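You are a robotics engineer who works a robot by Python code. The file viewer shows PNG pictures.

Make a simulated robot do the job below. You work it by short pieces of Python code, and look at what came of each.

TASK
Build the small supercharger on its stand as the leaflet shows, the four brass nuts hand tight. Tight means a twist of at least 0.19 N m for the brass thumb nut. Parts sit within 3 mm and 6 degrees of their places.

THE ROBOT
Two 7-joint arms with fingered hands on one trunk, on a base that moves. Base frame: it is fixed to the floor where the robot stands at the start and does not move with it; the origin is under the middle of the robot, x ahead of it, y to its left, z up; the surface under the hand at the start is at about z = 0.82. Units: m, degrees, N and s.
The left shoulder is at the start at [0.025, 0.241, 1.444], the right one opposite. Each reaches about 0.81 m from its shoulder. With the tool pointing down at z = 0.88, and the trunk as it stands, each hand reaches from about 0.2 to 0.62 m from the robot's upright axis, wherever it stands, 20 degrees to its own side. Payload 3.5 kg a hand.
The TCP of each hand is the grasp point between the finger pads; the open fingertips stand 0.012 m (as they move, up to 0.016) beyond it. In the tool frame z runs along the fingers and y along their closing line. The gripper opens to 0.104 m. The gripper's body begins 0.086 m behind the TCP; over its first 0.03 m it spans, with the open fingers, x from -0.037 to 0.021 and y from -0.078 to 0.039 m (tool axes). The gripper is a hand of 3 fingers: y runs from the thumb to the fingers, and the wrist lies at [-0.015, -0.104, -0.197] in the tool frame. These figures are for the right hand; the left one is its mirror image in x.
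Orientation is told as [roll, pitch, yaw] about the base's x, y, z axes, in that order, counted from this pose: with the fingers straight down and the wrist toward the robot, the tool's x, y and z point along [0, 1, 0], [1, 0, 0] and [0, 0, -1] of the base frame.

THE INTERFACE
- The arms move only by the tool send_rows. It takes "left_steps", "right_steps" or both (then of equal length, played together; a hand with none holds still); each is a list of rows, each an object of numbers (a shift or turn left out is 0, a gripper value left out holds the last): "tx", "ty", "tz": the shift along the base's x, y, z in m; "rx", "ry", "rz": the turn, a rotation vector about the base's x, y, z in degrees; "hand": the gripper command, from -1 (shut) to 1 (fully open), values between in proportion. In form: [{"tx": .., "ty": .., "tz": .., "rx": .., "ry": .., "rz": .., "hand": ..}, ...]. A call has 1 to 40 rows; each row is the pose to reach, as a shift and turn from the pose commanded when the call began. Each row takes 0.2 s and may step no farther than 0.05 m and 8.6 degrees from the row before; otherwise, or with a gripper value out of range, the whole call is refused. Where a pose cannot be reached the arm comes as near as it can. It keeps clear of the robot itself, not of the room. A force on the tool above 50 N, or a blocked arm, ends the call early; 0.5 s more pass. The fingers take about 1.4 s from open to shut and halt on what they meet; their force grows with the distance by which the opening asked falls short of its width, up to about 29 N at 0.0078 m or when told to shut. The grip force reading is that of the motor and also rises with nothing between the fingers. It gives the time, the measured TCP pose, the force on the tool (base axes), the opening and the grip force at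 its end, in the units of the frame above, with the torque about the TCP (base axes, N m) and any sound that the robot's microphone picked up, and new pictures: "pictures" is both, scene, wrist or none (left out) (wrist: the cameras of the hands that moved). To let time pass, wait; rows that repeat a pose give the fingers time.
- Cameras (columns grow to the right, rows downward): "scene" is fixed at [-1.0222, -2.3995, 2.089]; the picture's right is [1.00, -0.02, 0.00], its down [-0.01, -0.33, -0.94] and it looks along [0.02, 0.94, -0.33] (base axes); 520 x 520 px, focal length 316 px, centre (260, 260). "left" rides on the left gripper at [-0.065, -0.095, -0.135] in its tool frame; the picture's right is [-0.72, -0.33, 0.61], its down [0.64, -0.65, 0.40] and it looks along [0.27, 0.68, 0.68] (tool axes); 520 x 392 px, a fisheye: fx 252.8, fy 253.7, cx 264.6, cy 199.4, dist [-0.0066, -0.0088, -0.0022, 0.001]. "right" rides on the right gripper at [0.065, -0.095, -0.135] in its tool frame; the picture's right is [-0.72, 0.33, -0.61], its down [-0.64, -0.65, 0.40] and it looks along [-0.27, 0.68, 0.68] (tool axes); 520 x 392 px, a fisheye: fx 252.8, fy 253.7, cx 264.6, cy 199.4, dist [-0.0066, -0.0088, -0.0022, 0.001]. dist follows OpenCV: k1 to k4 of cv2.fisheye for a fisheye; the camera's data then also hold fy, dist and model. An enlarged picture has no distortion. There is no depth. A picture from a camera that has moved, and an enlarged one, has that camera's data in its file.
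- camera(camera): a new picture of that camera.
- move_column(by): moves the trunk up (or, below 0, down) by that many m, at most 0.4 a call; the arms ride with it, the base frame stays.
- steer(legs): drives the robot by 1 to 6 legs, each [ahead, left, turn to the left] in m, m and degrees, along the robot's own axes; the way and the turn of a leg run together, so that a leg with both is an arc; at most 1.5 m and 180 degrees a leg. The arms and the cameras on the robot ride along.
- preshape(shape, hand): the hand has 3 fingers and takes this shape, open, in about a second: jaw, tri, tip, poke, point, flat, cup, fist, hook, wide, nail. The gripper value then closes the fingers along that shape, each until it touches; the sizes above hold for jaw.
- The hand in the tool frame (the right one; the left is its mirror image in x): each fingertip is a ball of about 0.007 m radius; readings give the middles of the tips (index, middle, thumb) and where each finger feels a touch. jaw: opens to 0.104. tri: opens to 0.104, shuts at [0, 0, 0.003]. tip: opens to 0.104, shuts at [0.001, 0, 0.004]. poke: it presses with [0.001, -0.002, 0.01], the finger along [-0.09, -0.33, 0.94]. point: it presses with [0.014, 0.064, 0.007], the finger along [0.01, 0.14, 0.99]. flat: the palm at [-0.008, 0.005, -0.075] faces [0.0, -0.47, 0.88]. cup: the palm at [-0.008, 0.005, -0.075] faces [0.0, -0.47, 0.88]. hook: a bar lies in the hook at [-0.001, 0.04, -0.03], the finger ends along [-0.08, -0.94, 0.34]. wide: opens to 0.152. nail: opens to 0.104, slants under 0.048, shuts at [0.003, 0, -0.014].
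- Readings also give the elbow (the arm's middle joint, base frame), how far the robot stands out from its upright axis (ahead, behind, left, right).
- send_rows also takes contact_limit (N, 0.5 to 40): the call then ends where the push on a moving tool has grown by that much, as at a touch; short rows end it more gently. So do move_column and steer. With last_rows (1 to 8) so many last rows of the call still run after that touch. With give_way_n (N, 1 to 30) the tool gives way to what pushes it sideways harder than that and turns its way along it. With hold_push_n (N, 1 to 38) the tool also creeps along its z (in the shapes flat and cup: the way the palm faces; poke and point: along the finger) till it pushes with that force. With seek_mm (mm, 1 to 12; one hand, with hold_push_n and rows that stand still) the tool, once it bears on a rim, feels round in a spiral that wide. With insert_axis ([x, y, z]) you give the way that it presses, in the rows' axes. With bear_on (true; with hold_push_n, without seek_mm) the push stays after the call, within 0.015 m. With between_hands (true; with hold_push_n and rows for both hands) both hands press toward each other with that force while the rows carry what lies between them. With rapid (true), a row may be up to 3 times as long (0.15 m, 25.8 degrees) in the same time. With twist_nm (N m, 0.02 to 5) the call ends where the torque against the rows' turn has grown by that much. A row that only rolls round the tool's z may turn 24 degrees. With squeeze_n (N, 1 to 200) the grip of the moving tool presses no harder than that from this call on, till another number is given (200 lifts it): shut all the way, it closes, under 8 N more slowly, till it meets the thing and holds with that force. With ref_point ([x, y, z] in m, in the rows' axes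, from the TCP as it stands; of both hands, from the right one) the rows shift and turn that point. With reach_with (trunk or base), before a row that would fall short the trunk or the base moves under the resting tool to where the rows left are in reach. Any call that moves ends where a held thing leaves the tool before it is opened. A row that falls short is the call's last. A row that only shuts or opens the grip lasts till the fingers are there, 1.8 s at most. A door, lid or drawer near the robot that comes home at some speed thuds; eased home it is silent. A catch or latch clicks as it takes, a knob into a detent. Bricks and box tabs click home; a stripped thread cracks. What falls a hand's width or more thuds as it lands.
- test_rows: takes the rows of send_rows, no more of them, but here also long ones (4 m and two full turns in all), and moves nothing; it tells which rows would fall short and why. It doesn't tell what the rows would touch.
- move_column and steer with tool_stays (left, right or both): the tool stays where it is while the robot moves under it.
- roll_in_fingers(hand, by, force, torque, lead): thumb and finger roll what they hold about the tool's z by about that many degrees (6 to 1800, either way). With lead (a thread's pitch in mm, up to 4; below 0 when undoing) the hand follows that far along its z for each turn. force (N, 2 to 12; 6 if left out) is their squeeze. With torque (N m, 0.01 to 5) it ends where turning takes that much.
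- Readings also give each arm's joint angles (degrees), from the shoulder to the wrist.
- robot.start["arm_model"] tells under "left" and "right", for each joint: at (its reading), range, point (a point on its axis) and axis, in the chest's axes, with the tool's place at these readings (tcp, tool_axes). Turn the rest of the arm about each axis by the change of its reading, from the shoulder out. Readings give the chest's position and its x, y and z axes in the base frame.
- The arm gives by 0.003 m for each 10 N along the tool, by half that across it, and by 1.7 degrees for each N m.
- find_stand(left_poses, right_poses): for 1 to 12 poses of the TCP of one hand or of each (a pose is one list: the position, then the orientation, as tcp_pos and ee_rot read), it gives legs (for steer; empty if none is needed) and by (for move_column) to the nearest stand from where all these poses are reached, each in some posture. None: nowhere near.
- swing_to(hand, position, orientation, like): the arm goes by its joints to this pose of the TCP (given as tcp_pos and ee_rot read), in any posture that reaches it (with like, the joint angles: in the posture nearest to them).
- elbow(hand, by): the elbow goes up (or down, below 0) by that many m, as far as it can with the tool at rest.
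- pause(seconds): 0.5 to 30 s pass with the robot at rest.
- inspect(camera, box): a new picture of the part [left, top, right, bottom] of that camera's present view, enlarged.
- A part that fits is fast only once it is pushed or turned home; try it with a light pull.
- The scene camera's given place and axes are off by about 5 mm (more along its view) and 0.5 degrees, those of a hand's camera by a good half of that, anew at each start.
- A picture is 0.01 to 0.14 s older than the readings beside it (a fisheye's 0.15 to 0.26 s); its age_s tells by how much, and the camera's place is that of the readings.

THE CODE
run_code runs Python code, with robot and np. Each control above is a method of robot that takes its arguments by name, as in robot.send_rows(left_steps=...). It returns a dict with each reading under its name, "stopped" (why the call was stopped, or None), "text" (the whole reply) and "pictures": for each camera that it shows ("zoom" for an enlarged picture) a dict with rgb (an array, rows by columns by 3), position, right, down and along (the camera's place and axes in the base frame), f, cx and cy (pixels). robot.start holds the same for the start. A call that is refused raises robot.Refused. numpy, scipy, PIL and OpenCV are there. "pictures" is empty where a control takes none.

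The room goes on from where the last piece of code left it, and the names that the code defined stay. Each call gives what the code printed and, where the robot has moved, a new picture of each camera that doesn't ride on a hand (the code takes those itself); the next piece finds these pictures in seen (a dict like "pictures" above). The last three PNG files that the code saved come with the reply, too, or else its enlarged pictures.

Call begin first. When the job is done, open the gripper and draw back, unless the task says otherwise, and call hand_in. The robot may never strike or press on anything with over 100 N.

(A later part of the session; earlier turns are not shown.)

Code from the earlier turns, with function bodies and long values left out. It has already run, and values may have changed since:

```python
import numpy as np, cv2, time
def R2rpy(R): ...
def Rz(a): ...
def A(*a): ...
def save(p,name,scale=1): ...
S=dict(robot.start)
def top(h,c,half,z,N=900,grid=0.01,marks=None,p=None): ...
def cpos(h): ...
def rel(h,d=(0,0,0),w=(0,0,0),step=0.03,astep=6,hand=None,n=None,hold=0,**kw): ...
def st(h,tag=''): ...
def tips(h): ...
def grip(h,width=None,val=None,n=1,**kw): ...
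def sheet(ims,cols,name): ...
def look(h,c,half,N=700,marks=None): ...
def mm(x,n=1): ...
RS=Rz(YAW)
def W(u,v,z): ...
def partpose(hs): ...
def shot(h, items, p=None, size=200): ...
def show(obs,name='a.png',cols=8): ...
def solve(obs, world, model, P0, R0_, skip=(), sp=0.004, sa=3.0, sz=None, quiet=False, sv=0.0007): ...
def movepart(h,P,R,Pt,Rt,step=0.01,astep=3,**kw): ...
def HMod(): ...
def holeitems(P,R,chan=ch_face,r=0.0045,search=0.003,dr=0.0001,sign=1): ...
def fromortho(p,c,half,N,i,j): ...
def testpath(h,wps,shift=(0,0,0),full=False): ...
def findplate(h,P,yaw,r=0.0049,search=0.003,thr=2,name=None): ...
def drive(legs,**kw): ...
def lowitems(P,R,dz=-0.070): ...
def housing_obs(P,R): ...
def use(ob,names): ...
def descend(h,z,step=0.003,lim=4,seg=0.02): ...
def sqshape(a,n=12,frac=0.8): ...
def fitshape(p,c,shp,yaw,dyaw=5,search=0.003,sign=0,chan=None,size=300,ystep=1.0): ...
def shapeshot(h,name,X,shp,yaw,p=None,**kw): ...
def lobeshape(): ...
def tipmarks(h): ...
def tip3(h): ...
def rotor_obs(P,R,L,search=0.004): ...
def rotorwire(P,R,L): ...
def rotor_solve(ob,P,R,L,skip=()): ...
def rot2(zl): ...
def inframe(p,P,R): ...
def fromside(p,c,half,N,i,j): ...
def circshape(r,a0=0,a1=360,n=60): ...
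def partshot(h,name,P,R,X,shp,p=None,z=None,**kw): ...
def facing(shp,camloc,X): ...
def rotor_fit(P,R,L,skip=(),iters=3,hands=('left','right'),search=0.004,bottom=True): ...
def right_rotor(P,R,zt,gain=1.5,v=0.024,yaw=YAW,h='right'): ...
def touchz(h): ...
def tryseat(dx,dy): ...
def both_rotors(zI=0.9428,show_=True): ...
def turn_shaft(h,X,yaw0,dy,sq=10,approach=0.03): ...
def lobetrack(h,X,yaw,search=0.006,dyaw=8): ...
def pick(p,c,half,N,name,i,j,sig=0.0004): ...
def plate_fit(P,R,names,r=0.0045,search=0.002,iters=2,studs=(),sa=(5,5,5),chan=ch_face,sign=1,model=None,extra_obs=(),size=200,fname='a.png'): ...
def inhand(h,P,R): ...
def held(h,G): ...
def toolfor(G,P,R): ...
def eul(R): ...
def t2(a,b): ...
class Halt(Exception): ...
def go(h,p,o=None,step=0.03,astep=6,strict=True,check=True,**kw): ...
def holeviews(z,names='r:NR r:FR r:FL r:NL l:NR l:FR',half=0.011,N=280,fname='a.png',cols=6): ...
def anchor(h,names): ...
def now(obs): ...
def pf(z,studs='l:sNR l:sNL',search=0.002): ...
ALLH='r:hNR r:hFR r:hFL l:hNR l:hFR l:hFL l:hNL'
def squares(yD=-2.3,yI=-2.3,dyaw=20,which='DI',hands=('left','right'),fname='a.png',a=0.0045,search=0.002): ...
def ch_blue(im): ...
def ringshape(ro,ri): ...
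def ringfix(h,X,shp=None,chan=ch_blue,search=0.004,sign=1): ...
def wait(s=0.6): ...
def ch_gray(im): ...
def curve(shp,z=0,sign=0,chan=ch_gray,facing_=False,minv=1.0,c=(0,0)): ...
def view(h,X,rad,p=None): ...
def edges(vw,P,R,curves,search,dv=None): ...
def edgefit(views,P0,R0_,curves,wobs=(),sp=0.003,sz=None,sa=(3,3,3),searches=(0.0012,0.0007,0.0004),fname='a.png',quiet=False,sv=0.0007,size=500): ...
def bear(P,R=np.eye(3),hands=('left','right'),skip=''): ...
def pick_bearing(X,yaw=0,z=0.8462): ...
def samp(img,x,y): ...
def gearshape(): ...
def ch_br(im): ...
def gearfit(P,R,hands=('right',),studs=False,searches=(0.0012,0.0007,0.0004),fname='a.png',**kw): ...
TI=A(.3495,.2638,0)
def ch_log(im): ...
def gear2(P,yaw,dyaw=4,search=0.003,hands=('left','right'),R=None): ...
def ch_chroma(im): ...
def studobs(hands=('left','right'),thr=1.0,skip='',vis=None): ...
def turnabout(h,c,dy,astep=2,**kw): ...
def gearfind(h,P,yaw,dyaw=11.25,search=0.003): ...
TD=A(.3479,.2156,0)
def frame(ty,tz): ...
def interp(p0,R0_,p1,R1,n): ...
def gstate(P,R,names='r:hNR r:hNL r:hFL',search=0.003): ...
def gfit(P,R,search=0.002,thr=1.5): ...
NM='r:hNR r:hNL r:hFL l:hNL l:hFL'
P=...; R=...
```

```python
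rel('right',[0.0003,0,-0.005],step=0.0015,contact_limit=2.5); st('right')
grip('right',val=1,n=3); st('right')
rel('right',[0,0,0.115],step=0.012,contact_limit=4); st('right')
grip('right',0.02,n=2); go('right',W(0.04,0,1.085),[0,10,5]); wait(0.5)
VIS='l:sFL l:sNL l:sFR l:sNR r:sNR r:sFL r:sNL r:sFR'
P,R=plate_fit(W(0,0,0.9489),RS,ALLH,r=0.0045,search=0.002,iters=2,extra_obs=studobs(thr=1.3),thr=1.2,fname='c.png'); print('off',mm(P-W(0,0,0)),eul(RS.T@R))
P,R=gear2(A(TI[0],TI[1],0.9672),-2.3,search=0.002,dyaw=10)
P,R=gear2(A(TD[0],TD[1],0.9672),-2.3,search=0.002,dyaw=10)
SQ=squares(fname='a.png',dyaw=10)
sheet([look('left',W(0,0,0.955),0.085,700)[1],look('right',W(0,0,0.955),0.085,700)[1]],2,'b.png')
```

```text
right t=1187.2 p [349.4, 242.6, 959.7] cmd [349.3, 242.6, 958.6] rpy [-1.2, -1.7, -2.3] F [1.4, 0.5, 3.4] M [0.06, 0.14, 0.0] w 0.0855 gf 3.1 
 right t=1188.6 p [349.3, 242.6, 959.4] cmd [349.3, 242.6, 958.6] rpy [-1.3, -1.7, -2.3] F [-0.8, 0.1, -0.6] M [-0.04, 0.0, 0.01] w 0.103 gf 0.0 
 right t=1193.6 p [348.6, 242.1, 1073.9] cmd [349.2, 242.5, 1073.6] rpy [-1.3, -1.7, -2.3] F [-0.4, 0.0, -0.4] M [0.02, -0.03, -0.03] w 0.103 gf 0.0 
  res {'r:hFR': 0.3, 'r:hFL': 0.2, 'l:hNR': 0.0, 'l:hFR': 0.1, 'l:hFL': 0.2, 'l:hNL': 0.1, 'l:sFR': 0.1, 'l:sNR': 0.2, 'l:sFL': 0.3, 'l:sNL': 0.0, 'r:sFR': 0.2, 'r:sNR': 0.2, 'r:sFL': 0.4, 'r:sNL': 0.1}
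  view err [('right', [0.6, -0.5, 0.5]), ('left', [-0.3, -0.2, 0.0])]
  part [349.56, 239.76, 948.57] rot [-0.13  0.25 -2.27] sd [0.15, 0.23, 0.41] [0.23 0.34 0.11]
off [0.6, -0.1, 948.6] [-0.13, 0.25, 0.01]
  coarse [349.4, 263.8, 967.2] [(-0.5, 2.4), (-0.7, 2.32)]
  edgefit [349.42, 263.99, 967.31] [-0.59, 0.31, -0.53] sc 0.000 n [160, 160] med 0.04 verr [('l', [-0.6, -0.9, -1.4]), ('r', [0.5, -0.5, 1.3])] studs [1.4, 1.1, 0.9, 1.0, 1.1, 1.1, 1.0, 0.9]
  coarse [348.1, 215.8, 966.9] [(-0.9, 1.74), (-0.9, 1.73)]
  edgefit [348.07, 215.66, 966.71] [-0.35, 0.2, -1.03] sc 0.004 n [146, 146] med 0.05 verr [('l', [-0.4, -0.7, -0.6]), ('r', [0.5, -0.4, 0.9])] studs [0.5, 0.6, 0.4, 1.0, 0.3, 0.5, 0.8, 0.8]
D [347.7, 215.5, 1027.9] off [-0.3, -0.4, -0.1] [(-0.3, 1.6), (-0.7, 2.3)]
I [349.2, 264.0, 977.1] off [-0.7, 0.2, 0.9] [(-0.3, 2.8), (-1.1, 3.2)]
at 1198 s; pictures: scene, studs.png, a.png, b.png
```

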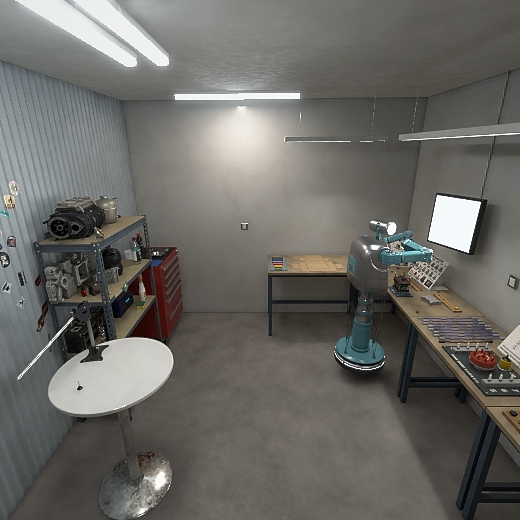

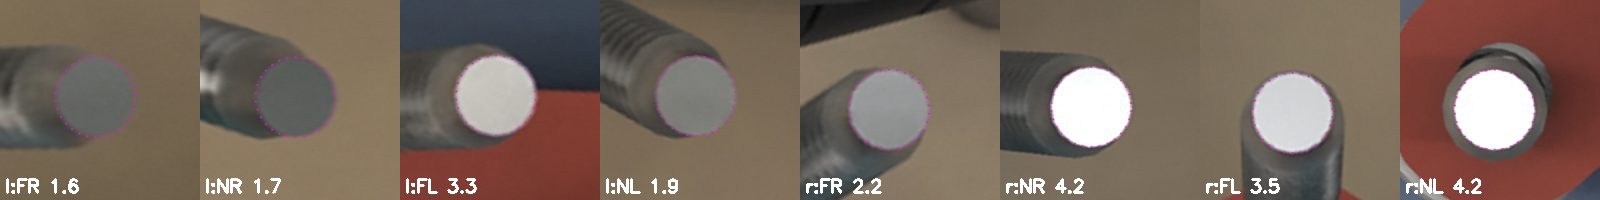

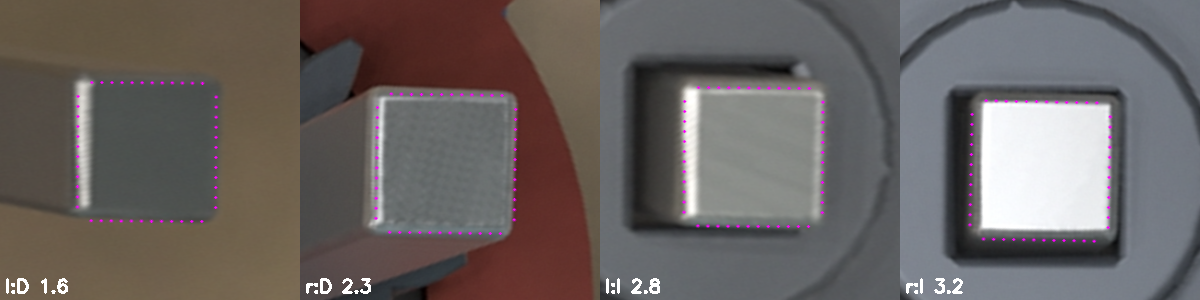

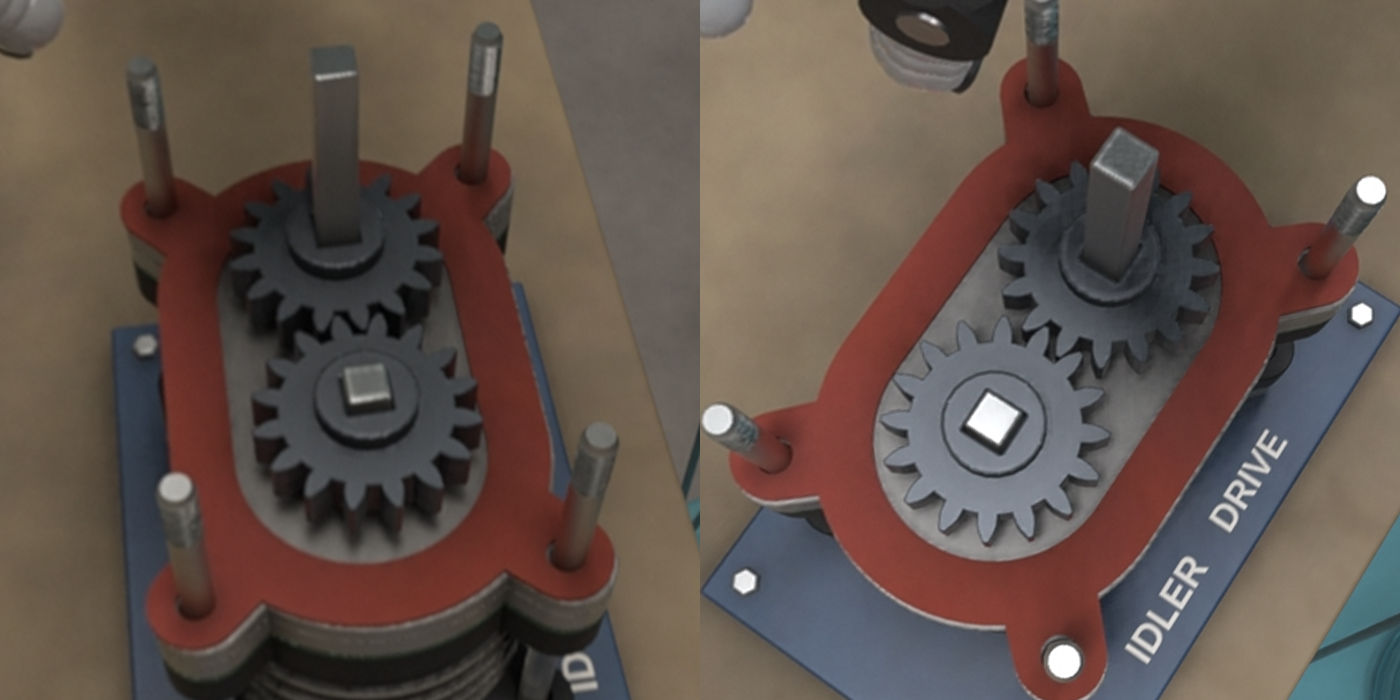

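```python
go('right',[0.50,0.05,1.06],[0,5,5]); go('right',[0.57,-0.02,0.95],[0,8,5]); wait(0.5)
p1,im=top('right',[0.518,0.022],0.09,0.854,900); save(im,'a.png')
```

```text
at 1202 s; pictures: scene, a.png
```

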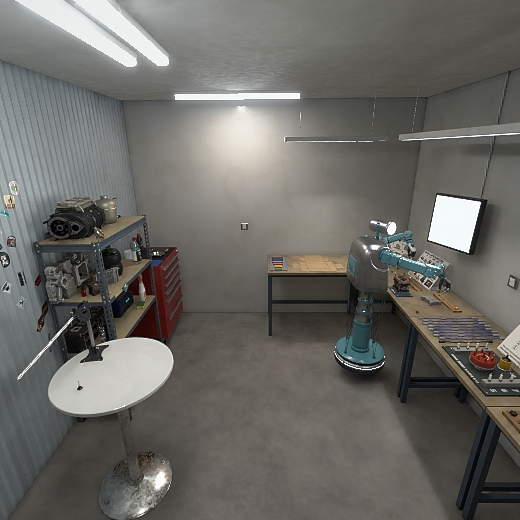

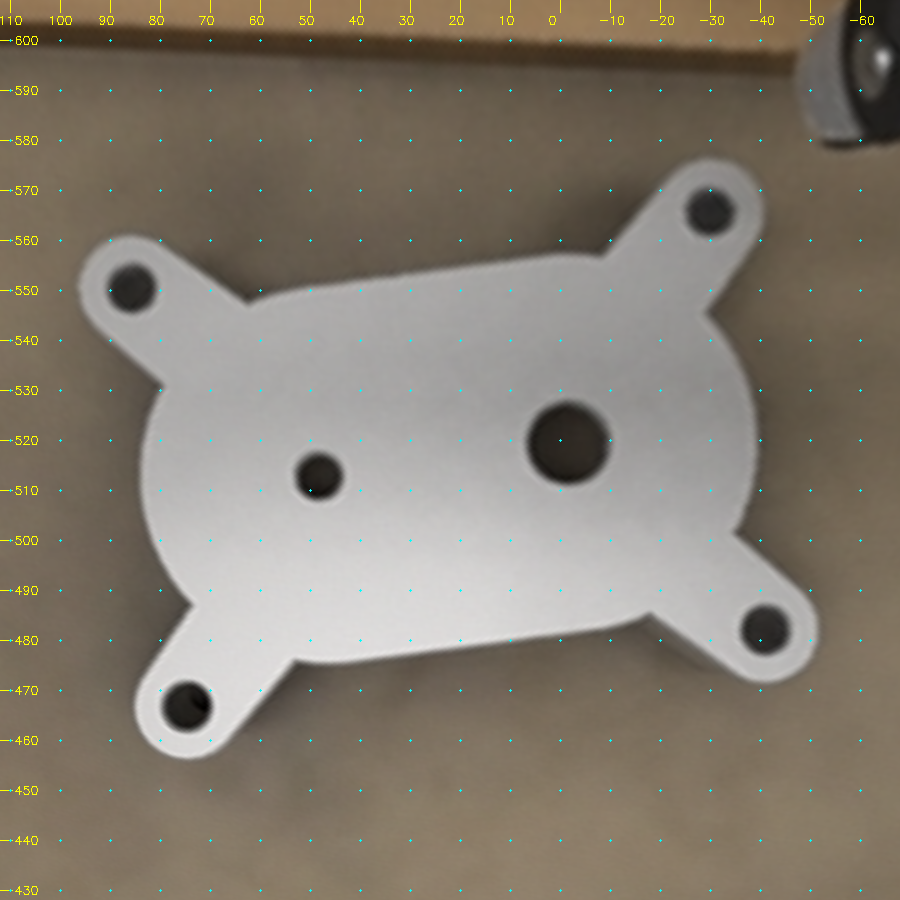

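```python
CV=partpose([A(.5657,-.030,.855),A(.482,-.041,.855),A(.5505,.0856,.855),A(.4668,.0745,.855)]); print(CV)
P,R=CV[0],Rz(CV[1]); ob1=shot('right',holeitems(P,R,r=0.005,search=0.002))
grip('right',0.098,n=2,squeeze_n=8)
go('right',[P[0],P[1],0.895],[0,0,CV[1]],step=0.02); wait(0.5)
ob2=shot('right',holeitems(P,R,r=0.005,search=0.002)); show(ob1+ob2,'c.png')
P,R=solve([o for o in ob1+ob2 if o['sc']>2],{},HMod(),P,R,sa=(0.1,0.1,3)); yaw=eul(R)[2]; CP=P.copy()
T0=P+R@A(0,0.001,0); T0[2]=0.8435
go('right',T0+A(0,0,0.03),[0,0,yaw],step=0.01); assert descend('right',T0[2],step=0.004,lim=3,seg=0.03); wait(0.5)
P2,y2,n=findplate('right',P,yaw,r=0.005); assert np.linalg.norm((P2-P)[:2])<0.002
grip('right',0.080,n=2,squeeze_n=6); grip('right',0.060,n=3,squeeze_n=6); grip('right',0.060,n=3,squeeze_n=14); st('right'); tips('right'); print(mm(touchz('right')))
G=inhand('right',P2,Rz(y2))
rel('right',[0,0,0.012],step=0.004); wait(1.0); st('right'); tips('right'); print(S['right_mean force'])
P,R=plate_fit(*held('right',G),'r:hNR r:hFL r:hNL',r=0.005,search=0.003,iters=3); G=inhand('right',P,R); print(mm(G[0]))
save(look('right',P,0.085,700)[1],'b.png')
```

```text
(array([0.51625 , 0.022275, 0.855   ]), np.float64(7.503125034688035), np.float64(0.00031042076738422436))
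  res {'r:hFR': 0.6, 'r:hNR': 0.6, 'r:hFL': 1.0, 'r:hNL': 1.4}
  view err [('right', [0.3, -0.1, -0.5]), ('right', [-0.3, 0.1, 0.5])]
  part [516.39, 22.57, 854.64] rot [-0.01  0.02  7.52] sd [0.52, 0.51, 0.57] [0.09 0.1  0.1 ]
 right t=1208.0 p [516.2, 24.0, 842.8] cmd [516.2, 23.7, 843.4] rpy [0.0, -0.1, 7.4] F [0.2, -0.5, -0.9] M [-0.01, -0.01, -0.01] w 0.0964 gf 0.1 
  res {'r:hNR': 0.5, 'r:hFL': 0.8, 'r:hNL': 0.9}
  view err [('right', [-0.0, 0.0, -0.1])]
  part [516.53, 22.48, 854.66] rot [-0.01  0.04  7.44] sd [0.71, 0.7, 0.28] [0.09 0.1  0.15]
 right t=1211.8 p [516.1, 23.9, 842.7] cmd [516.2, 23.7, 843.4] rpy [0.0, 0.0, 7.4] F [0.7, -0.7, 1.0] M [-0.01, 0.03, 0.03] w 0.0706 gf 13.7 
   tips [[6.3, 42.2, 4.5], [-10.9, 43.2, 4.2], [-0.1, -42.7, 3.5]]
[[6.2, 38.9, 4.2], [-12.1, 37.8, 3.6], [0.1, -38.4, 3.1]]
 right t=1213.9 p [516.0, 23.6, 854.7] cmd [516.2, 23.7, 855.5] rpy [0.0, 0.0, 7.4] F [-0.9, 0.3, -4.8] M [0.01, 0.0, -0.01] w 0.0707 gf 13.7 
   tips [[6.3, 42.2, 4.5], [-10.9, 43.2, 4.2], [-0.1, -42.7, 3.5]]
[-0.12, 0.05, -4.83]
  res {'r:hNR': 0.0, 'r:hFL': 0.0, 'r:hNL': 0.0}
  view err [('right', [0.0, -0.0, 0.0])]
  part [515.35, 22.54, 865.69] rot [1.31 0.26 7.73] sd [0.73, 0.7, 0.73] [0.36 0.45 0.17]
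[-1.0, -1.0, -10.2]
at 1214 s; pictures: scene, c.png, a.png, b.png
```

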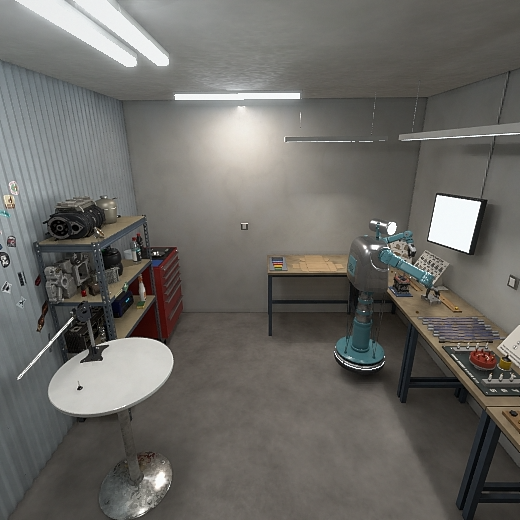

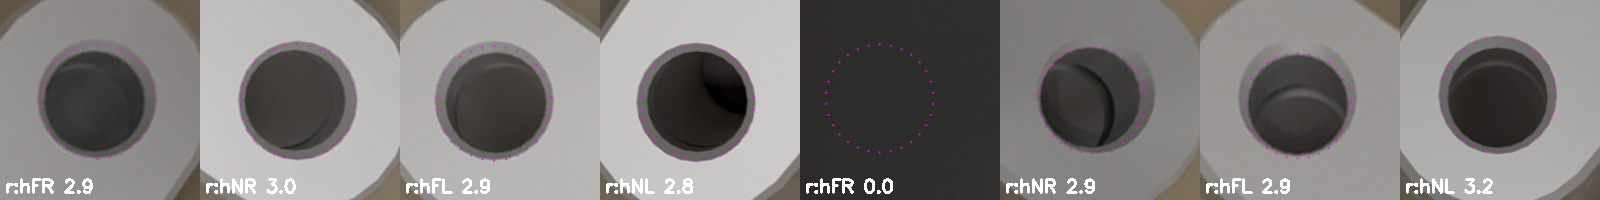

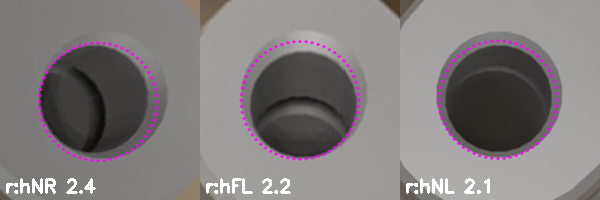

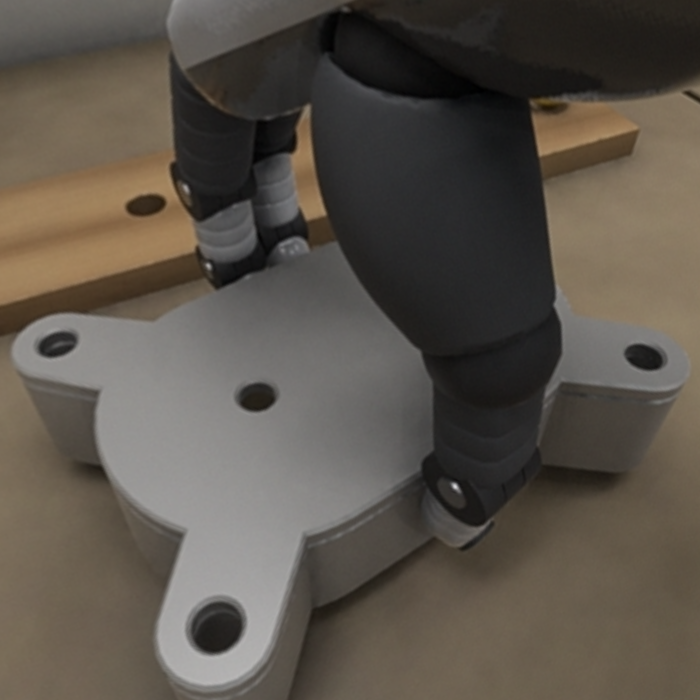

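```python
P,R=plate_fit(P,R,'r:hNR r:hFL r:hNL',r=0.0053,search=0.002,iters=3,fname='c.png'); G=inhand('right',P,R); print(mm(G[0]))
Tp,To=toolfor(G,W(0,0,1.08),RS); print(mm(Tp),R2rpy(To))
go('right',[0.50,0.04,0.93],step=0.015); go('right',[0.45,0.06,Tp[2]],To,step=0.02); go('right',Tp,To,step=0.02); go('right',Tp-A(0,0,0.009),step=0.004,contact_limit=4); wait(0.5); st('right')
NM='r:hNR r:hNL r:hFL l:hNL l:hFL l:hNR'
def cfit(P,R,search=0.002,extra_=(),nm=None):
    P,R=plate_fit(P,R,nm or NM,r=0.0053,search=search,iters=3,extra_obs=studobs(thr=1.5)+list(extra_),thr=1.6); print('off',mm(P-W(0,0,P[2])),eul(RS.T@R),'bottom off',mm(P+R@A(0,0,-0.035)-W(0,0,P[2]))); return P,R
P,R=cfit(*held('right',G),search=0.003)
sheet([look('left',P-A(0,0,0.03),0.10,700)[1],look('right',P-A(0,0,0.03),0.10,700)[1]],2,'b.png')
```

```text
res {'r:hNR': 0.0, 'r:hFL': 0.0, 'r:hNL': 0.0}
  view err [('right', [0.0, 0.0, 0.0])]
  part [515.88, 22.37, 865.72] rot [0.93 0.06 7.59] sd [0.73, 0.7, 0.73] [0.36 0.46 0.17]
[-1.3, -0.5, -10.2]
[349.5, 241.0, 1069.7] [-0.93128018 -0.07271784 -2.38857496]
 right t=1221.7 p [350.5, 240.5, 1060.4] cmd [349.6, 240.9, 1060.8] rpy [-0.9, 0.1, -2.5] F [-0.1, 0.0, -4.9] M [-0.03, 0.01, -0.01] w 0.0707 gf 13.5 
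  res {'r:hNR': 0.2, 'r:hNL': 0.2, 'r:hFL': 0.1, 'l:hNL': 0.1, 'l:hFL': 0.2, 'l:hNR': 0.3, 'l:sFL': 0.1, 'l:sNL': 0.5, 'r:sNR': 0.4, 'r:sNL': 0.3}
  view err [('right', [-0.7, 0.0, 0.6]), ('left', [-0.7, -0.2, 0.1])]
  part [350.03, 239.65, 1071.59] rot [-0.72 -0.05 -2.56] sd [0.16, 0.21, 0.31] [0.18 0.23 0.1 ]
off [1.1, -0.2, 0.0] [-0.72, -0.05, -0.29] bottom off [1.1, -0.7, -35.0]
at 1222 s; pictures: scene, studs.png, a.png, b.png
```

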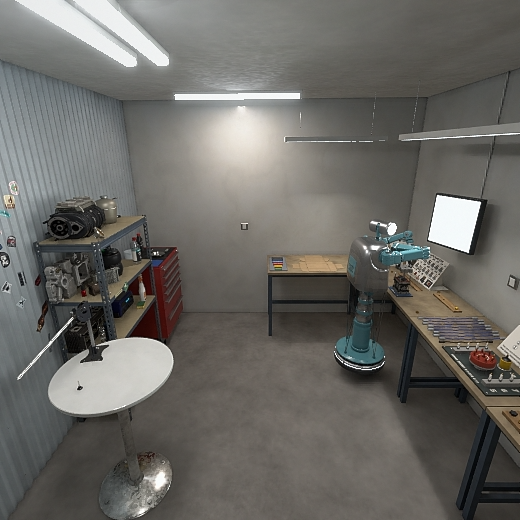

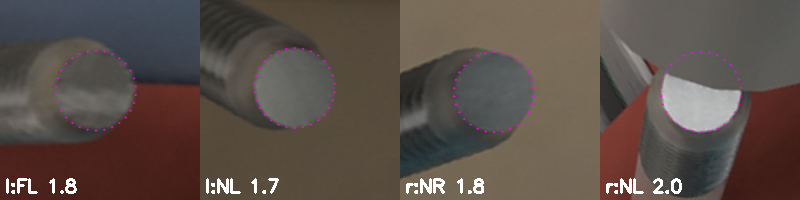

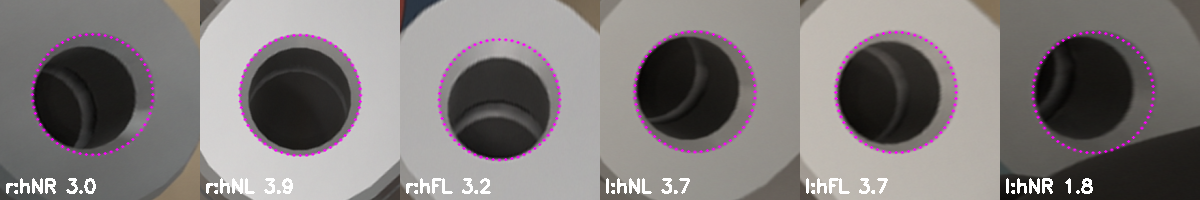

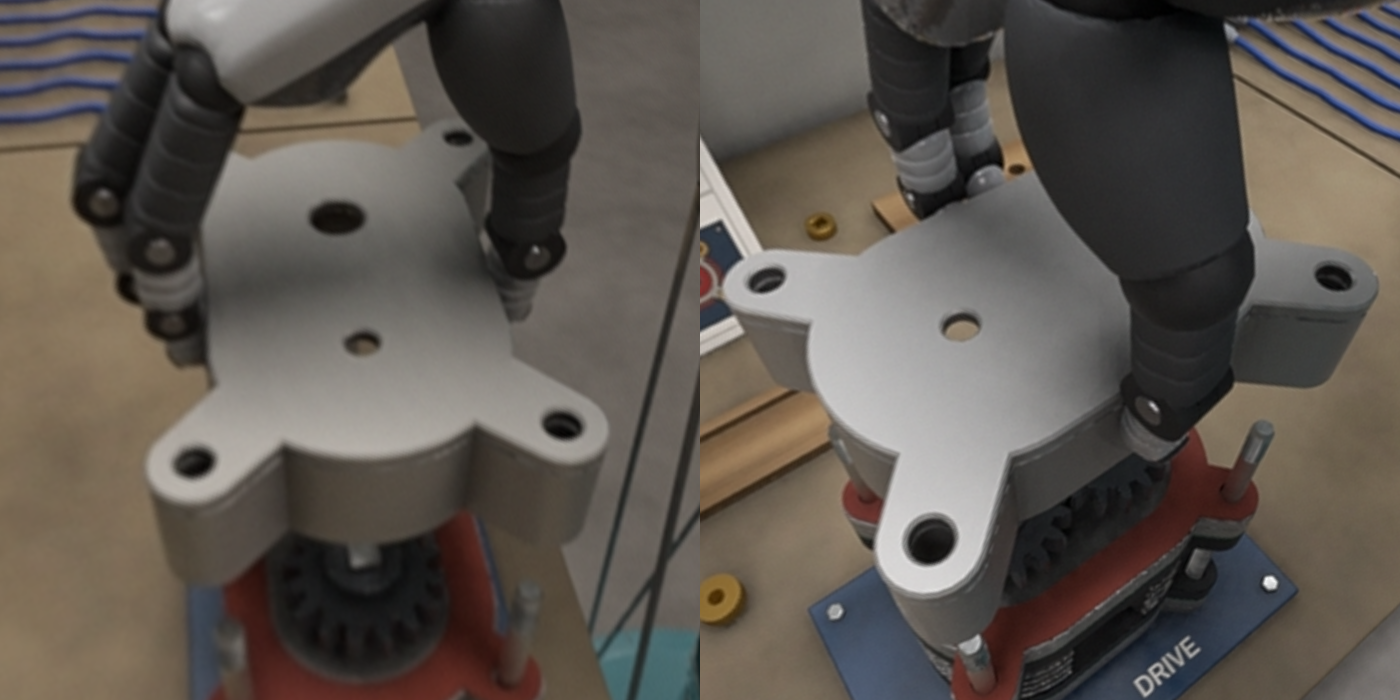

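```python
AN=studobs(('left',),thr=1.5,vis='l:sFL l:sNL')
movepart('right',P,R,W(0,0,1.040),RS,step=0.004,contact_limit=4); wait(0.5); st('right')
VIS='r:sNR'; NM='r:hNR r:hNL r:hFL l:hNL l:hFL'
for k in range(3):
    P,R=cfit(W(0,0,1.040),RS,extra_=now(AN))
    if np.linalg.norm((P+R@A(0,0,-0.035)-W(0,0,0))[:2])<0.0006 and max(map(abs,eul(RS.T@R)))<0.45: break
    movepart('right',P,R,W(0,0,1.040),RS,n=1); wait(0.5)
sheet([look('left',P-A(0,0,0.03),0.10,700)[1],look('right',P-A(0,0,0.03),0.10,700)[1]],2,'b.png')
```

```text
right t=1224.5 p [348.8, 241.8, 1027.8] cmd [348.6, 241.3, 1029.0] rpy [-0.5, 0.0, -2.0] F [0.2, 0.4, -4.4] M [0.02, -0.01, 0.01] w 0.0707 gf 14.2 
  res {'r:hNR': 0.1, 'r:hNL': 0.2, 'r:hFL': 0.2, 'l:hNL': 0.2, 'l:hFL': 0.5, 'l:sFL': 0.2, 'l:sNL': 0.5}
  view err [('right', [0.4, -0.6, 0.7]), ('left', [-0.7, -0.2, 0.0])]
  part [348.67, 240.48, 1039.0] rot [-0.13 -0.04 -2.  ] sd [0.26, 0.39, 0.56] [0.28 0.26 0.14]
off [-0.3, 0.6, 0.0] [-0.13, -0.04, 0.27] bottom off [-0.3, 0.5, -35.0]
at 1224 s; pictures: scene, studs.png, a.png, b.png
```

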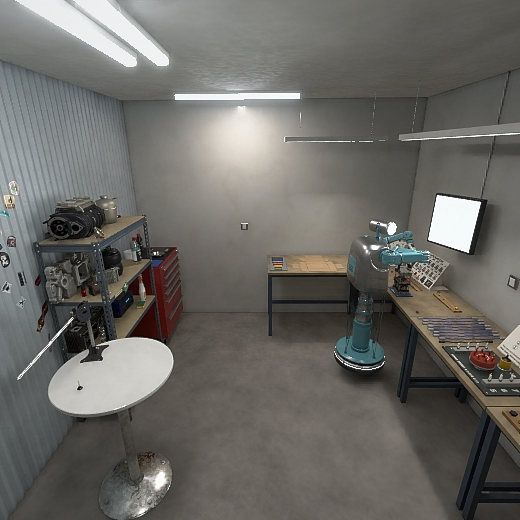

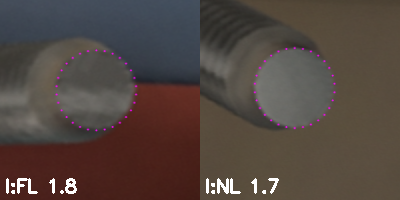

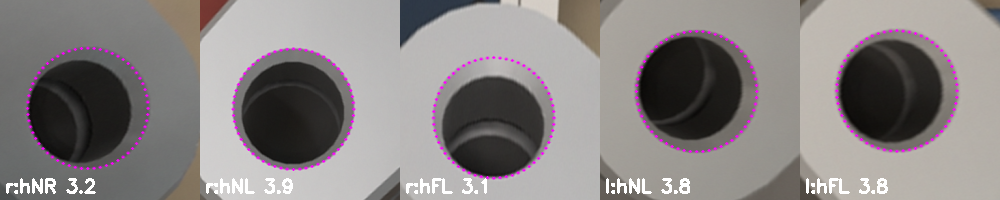

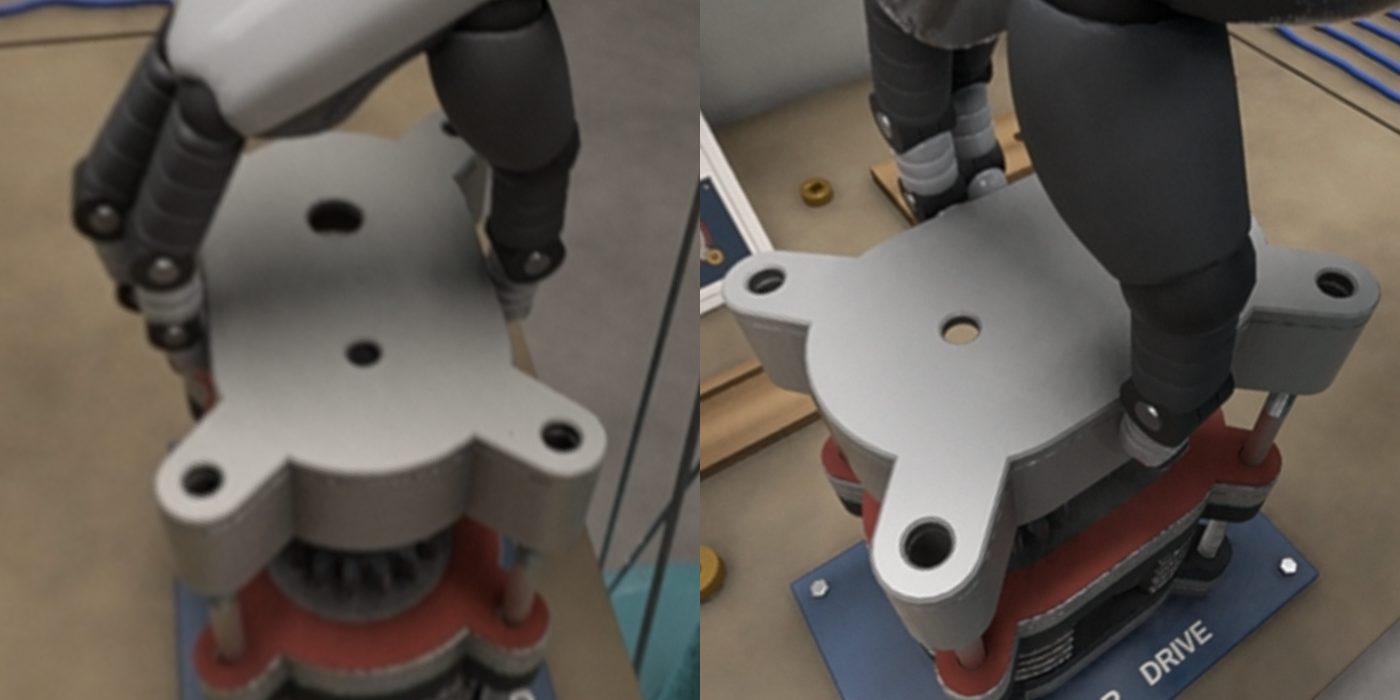

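```python
rel('right',[0.0002,-0.0004,0],[0,0,-0.2],n=1)
for dz in (-0.015,-0.02,-0.015):
    rel('right',[0,0,dz],step=0.0025,contact_limit=4); st('right')
    if S['stopped']: break
wait(0.5); st('right'); z=cpos('right')[2]+0.0105
VIS='l:sFL l:sNL r:sNR r:sFL r:sNL'
P,R=cfit(W(0,0,z),RS,extra_=now(AN))
sheet([look('left',P-A(0,0,0.01),0.10,700)[1],look('right',P-A(0,0,0.01),0.10,700)[1]],2,'b.png')
```

```text
right t=1226.6 p [350.2, 240.8, 1014.6] cmd [349.0, 240.9, 1014.1] rpy [-0.5, 0.0, -2.0] F [-0.4, -0.5, -5.3] M [-0.04, 0.01, 0.02] w 0.0706 gf 14.1 
 right t=1228.6 p [347.8, 239.9, 995.7] cmd [348.8, 240.8, 994.3] rpy [-0.5, 0.0, -2.0] F [0.9, -0.5, -4.7] M [0.02, 0.01, 0.01] w 0.0706 gf 14.6 
 right t=1230.3 p [349.0, 239.9, 978.0] cmd [348.8, 240.6, 979.1] rpy [-0.5, 0.0, -2.0] F [-0.2, -0.9, -5.9] M [-0.01, 0.03, 0.02] w 0.0706 gf 13.3 
 right t=1230.8 p [349.0, 239.9, 978.0] cmd [348.8, 240.6, 979.1] rpy [-0.5, 0.0, -2.0] F [-0.6, -0.2, -4.5] M [-0.02, 0.02, 0.02] w 0.0706 gf 14.3 
  res {'r:hNR': 0.4, 'r:hNL': 0.3, 'r:hFL': 0.3, 'l:hNL': 0.1, 'l:hFL': 0.4, 'l:sFL': 0.3, 'l:sNL': 0.2, 'r:sNR': 0.5, 'r:sFL': 0.2, 'r:sNL': 0.1}
  view err [('right', [0.0, -0.2, 0.6]), ('left', [-0.7, -0.2, 0.2])]
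  part [349.06, 240.51, 989.76] rot [-0.85 -0.22 -2.18] sd [0.15, 0.14, 0.25] [0.24 0.27 0.12]
off [0.1, 0.6, 0.0] [-0.85, -0.22, 0.1] bottom off [0.2, 0.1, -35.0]
at 1231 s; pictures: scene, studs.png, a.png, b.png
```

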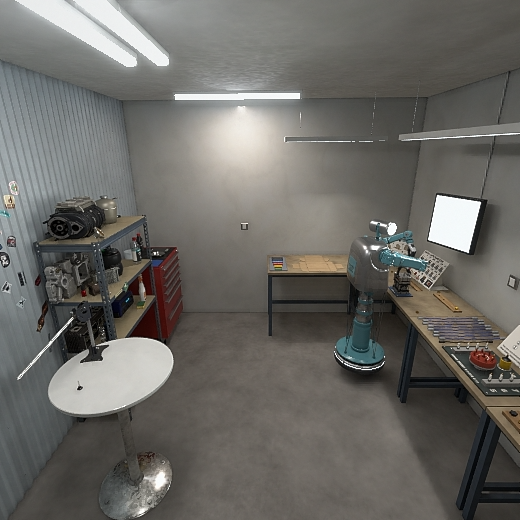

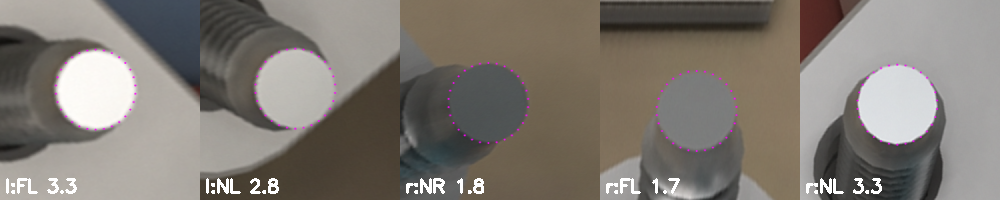

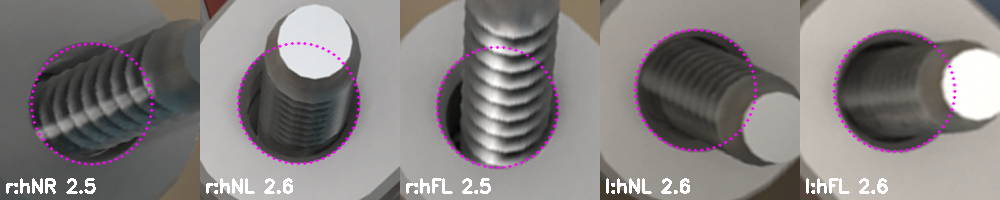

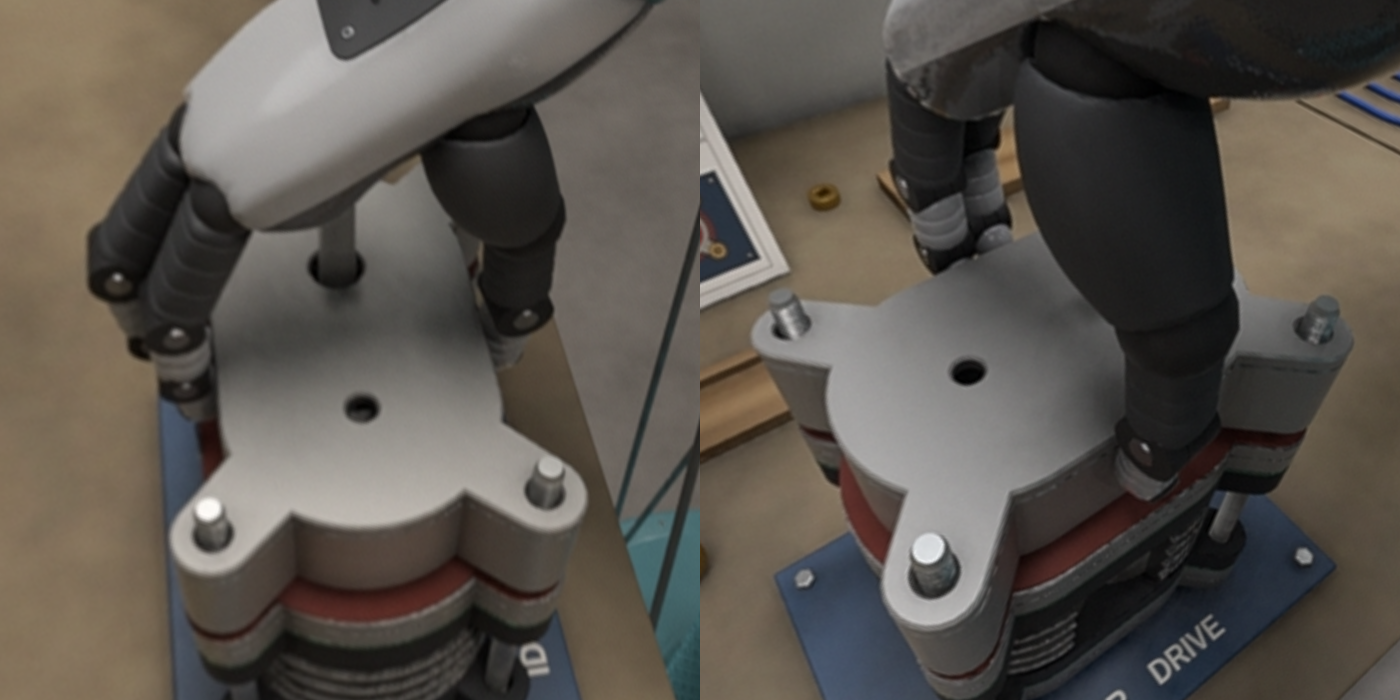

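```python
st('right'); st('left')
```

```text
 right t=1230.8 p [349.0, 239.9, 978.0] cmd [348.8, 240.6, 979.1] rpy [-0.5, 0.0, -2.0] F [-0.6, -0.2, -4.5] M [-0.02, 0.02, 0.02] w 0.0706 gf 14.3 
 left t=1230.8 p [469.9, 400.2, 1099.3] cmd [469.4, 399.9, 1100.0] rpy [0.3, 10.0, -69.8] F [-1.2, 0.1, 0.3] M [0.05, 0.0, -0.01] w 0.0 gf 3.7
at 1231 s; pictures: none, as the robot has not moved
```

```python
rel('right',[0,0,-0.009],step=0.001,contact_limit=5); st('right'); print(S['stopped'])
wait(0.6); st('right'); print(S['text'][:900])
```

```text
right t=1232.9 p [349.6, 241.5, 976.9] cmd [349.6, 241.5, 976.9] rpy [-0.3, -0.3, -2.1] F [-0.7, -0.2, -0.2] M [0.01, -0.09, -0.03] w 0.0661 gf 13.9 STOP:stopped in row 8 (right hand): the force on the tool changed by as much as was asked; the commanded pose now lies on the row's line, as far along as the tool got
stopped in row 8 (right hand): the force on the tool changed by as much as was asked; the commanded pose now lies on the row's line, as far along as the tool got
 right t=1233.5 p [348.2, 240.9, 977.4] cmd [349.6, 241.5, 976.9] rpy [-0.3, -0.3, -2.1] F [0.3, 0.9, 0.9] M [0.02, -0.08, -0.04] w 0.0641 gf 14.1 
time: 1233.5
left_tcp_pos: [0.4698, 0.4001, 1.0994]
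left_ee_rot: [0.3, 10.0, -69.8]
left_wrist_force: [0.3, -0.1, -0.4]
left_mean force: [-0.42, -0.07, 0.01]
left_moment: [0.02, -0.01, 0.01]
left_width: 0.0
left_finger_force: 4.2
left_shape: tip
left_fingertips: [[-0.002, 0.0052, 0.0038], [0.0081, -0.003, -0.0536], [0.0019, -0.0028, 0.0019]]
left_joint angles: [69.5, 46.2, -44.5, 99.4, 87.5, -93.6, -24.7]
left_elbow: [0.2515, 0.616, 1.1838]
right_tcp_pos: [0.3482, 0.2409, 0.9774]
right_ee_rot: [-0.3, -0.3, -2.1]
right_wrist_force: [0.3, 0.9, 0.9]
right_mean force: [0.72, 0.38, -0.1]
right_moment: [0.02, -0.08, -0.04]
right_width: 0.0641
right_finger_force: 14.1
right_shape: jaw
right_fingertips: [[0.0057, 0.0399, 0.0039], [-0.01, 0.0405, 0.005], [-0.0002, -0.04, 0.0028]]
right_touch: [[0.0058, 0.0385, 0.0041], [-0.0109, 0.0385, 0.0045], [-0.0001, -0.0372, 0.0025]]
right_joint angles: [78
at 1233 s; pictures: scene
```

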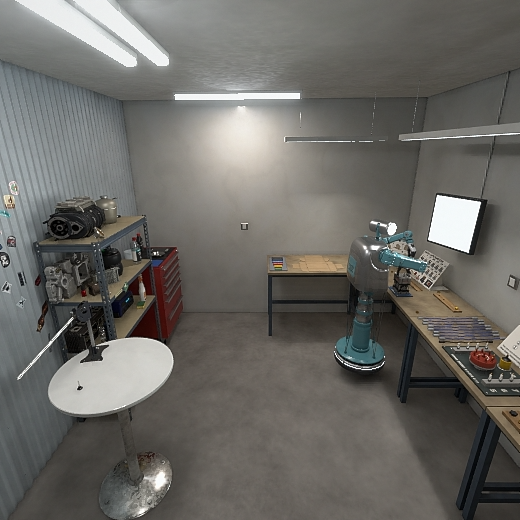

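```python
wait(0.6)
print(NM, VIS)
p1,i1=look('left',W(0,0,0.97),0.09,800)
p2,i2=look('right',W(0,0,0.97),0.09,800)
sheet([i1,i2],2,'a.png')
print(tips('right'))
```

```text
r:hNR r:hNL r:hFL l:hNL l:hFL l:sFL l:sNL r:sNR r:sFL r:sNL
   tips [[5.7, 39.9, 3.9], [-10.0, 40.5, 5.0], [-0.2, -40.0, 2.8]]
None
at 1234 s; pictures: scene, a.png
```

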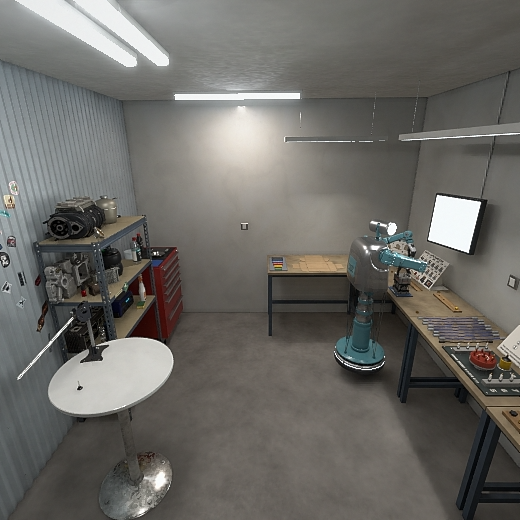

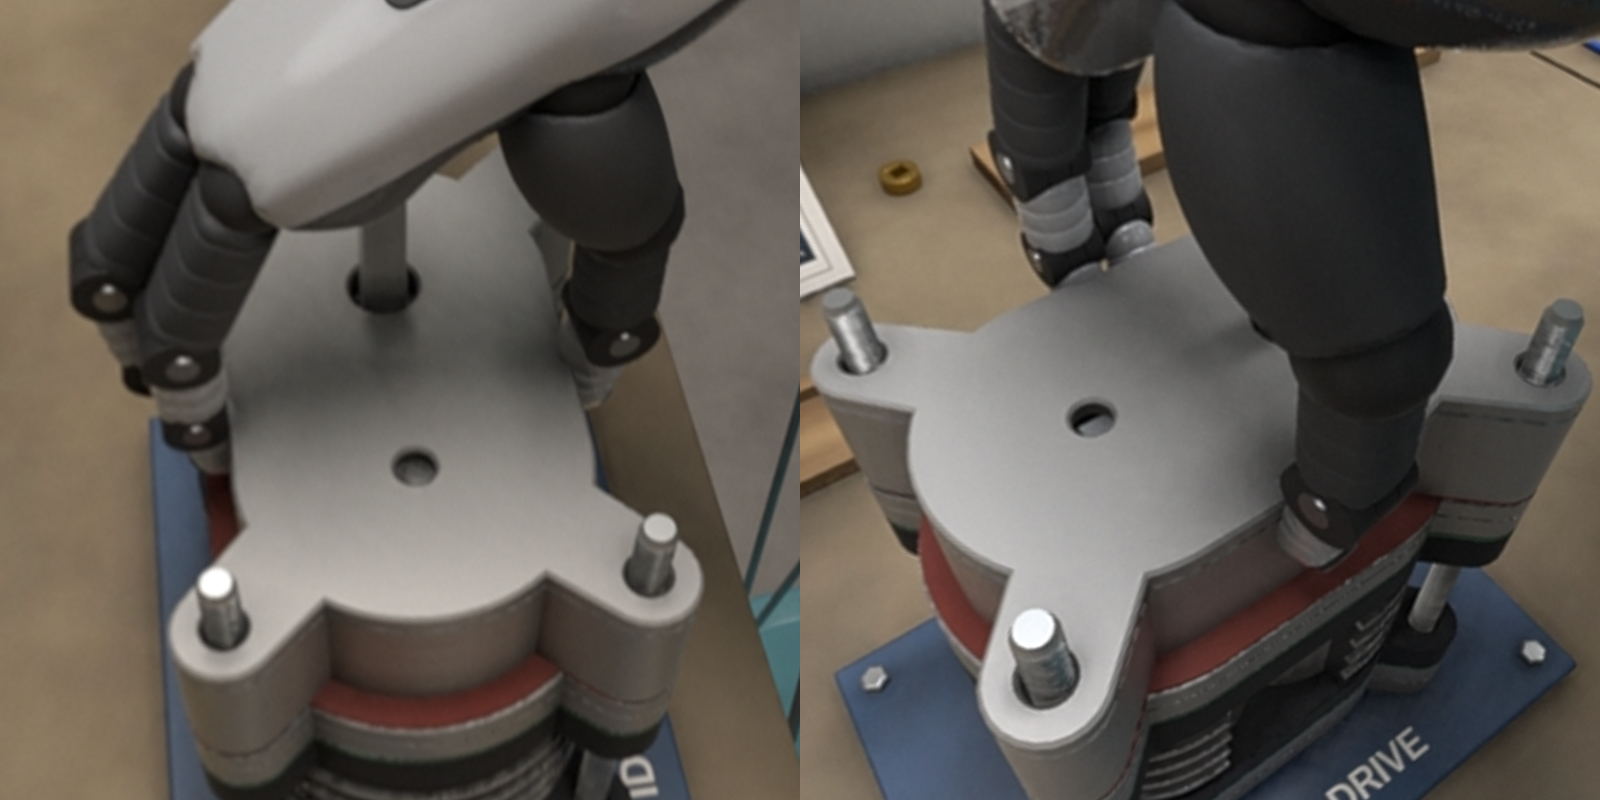

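```python
import inspect as _i
try:
    P,R=cfit(W(0,0,0.9835),RS,search=0.003)
except Exception as e:
    import traceback; traceback.print_exc()
```

```text
res {'r:hNR': 0.2, 'r:hNL': 0.1, 'r:hFL': 0.2, 'l:hNL': 0.2, 'l:hFL': 0.3, 'l:sFL': 0.1, 'l:sNL': 0.2, 'r:sNR': 0.1, 'r:sFL': 0.2, 'r:sNL': 0.2}
  view err [('right', [0.5, -0.5, 0.0]), ('left', [-0.7, -0.3, 0.2])]
  part [348.82, 240.42, 983.59] rot [-0.14  0.02 -2.44] sd [0.16, 0.15, 0.25] [0.24 0.27 0.12]
off [-0.1, 0.5, 0.0] [-0.14, 0.02, -0.16] bottom off [-0.1, 0.4, -35.0]
at 1234 s; pictures: studs.png, a.png
```

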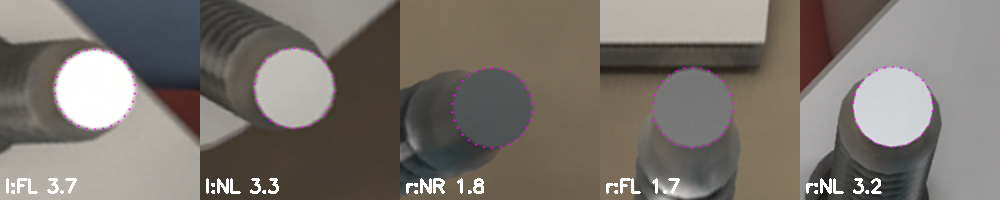

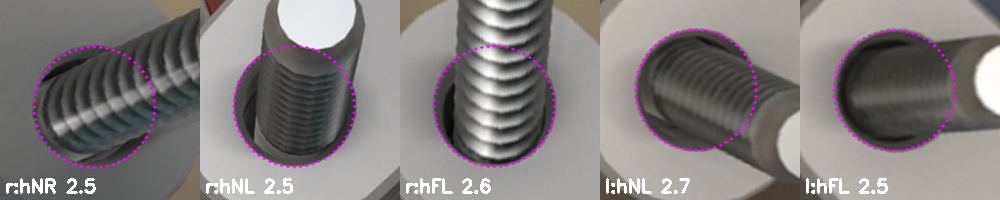

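```python
grip('right',0.098,n=4); st('right'); tips('right')
rel('right',[0,0,0.02],step=0.005,contact_limit=6); st('right')
if not S['stopped']:
    rel('right',[0,0,0.09],step=0.02); st('right')
wait(0.6)
p1,i1=look('left',W(0,0,0.97),0.09,800)
p2,i2=look('right',W(0,0,0.97),0.09,800)
sheet([i1,i2],2,'a.png')
```

```text
right t=1236.3 p [348.2, 240.9, 977.0] cmd [349.6, 241.5, 976.9] rpy [-0.5, -0.2, -2.2] F [-0.4, 0.5, 1.0] M [-0.02, 0.01, -0.01] w 0.0941 gf 0.0 
   tips [[5.7, 55.7, 2.8], [-11.2, 56.2, 4.8], [0.4, -56.8, 1.5]]
 right t=1237.5 p [348.7, 240.5, 994.4] cmd [349.2, 241.0, 995.6] rpy [-0.3, -0.2, -2.0] F [0.1, -0.3, -0.3] M [0.03, -0.02, -0.03] w 0.0941 gf 0.0 
 right t=1238.9 p [349.2, 239.5, 1085.4] cmd [349.2, 240.5, 1085.6] rpy [-0.3, -0.1, -2.0] F [-0.1, 0.5, 0.7] M [0.04, 0.01, 0.01] w 0.0941 gf 0.1
at 1240 s; pictures: scene, a.png
```

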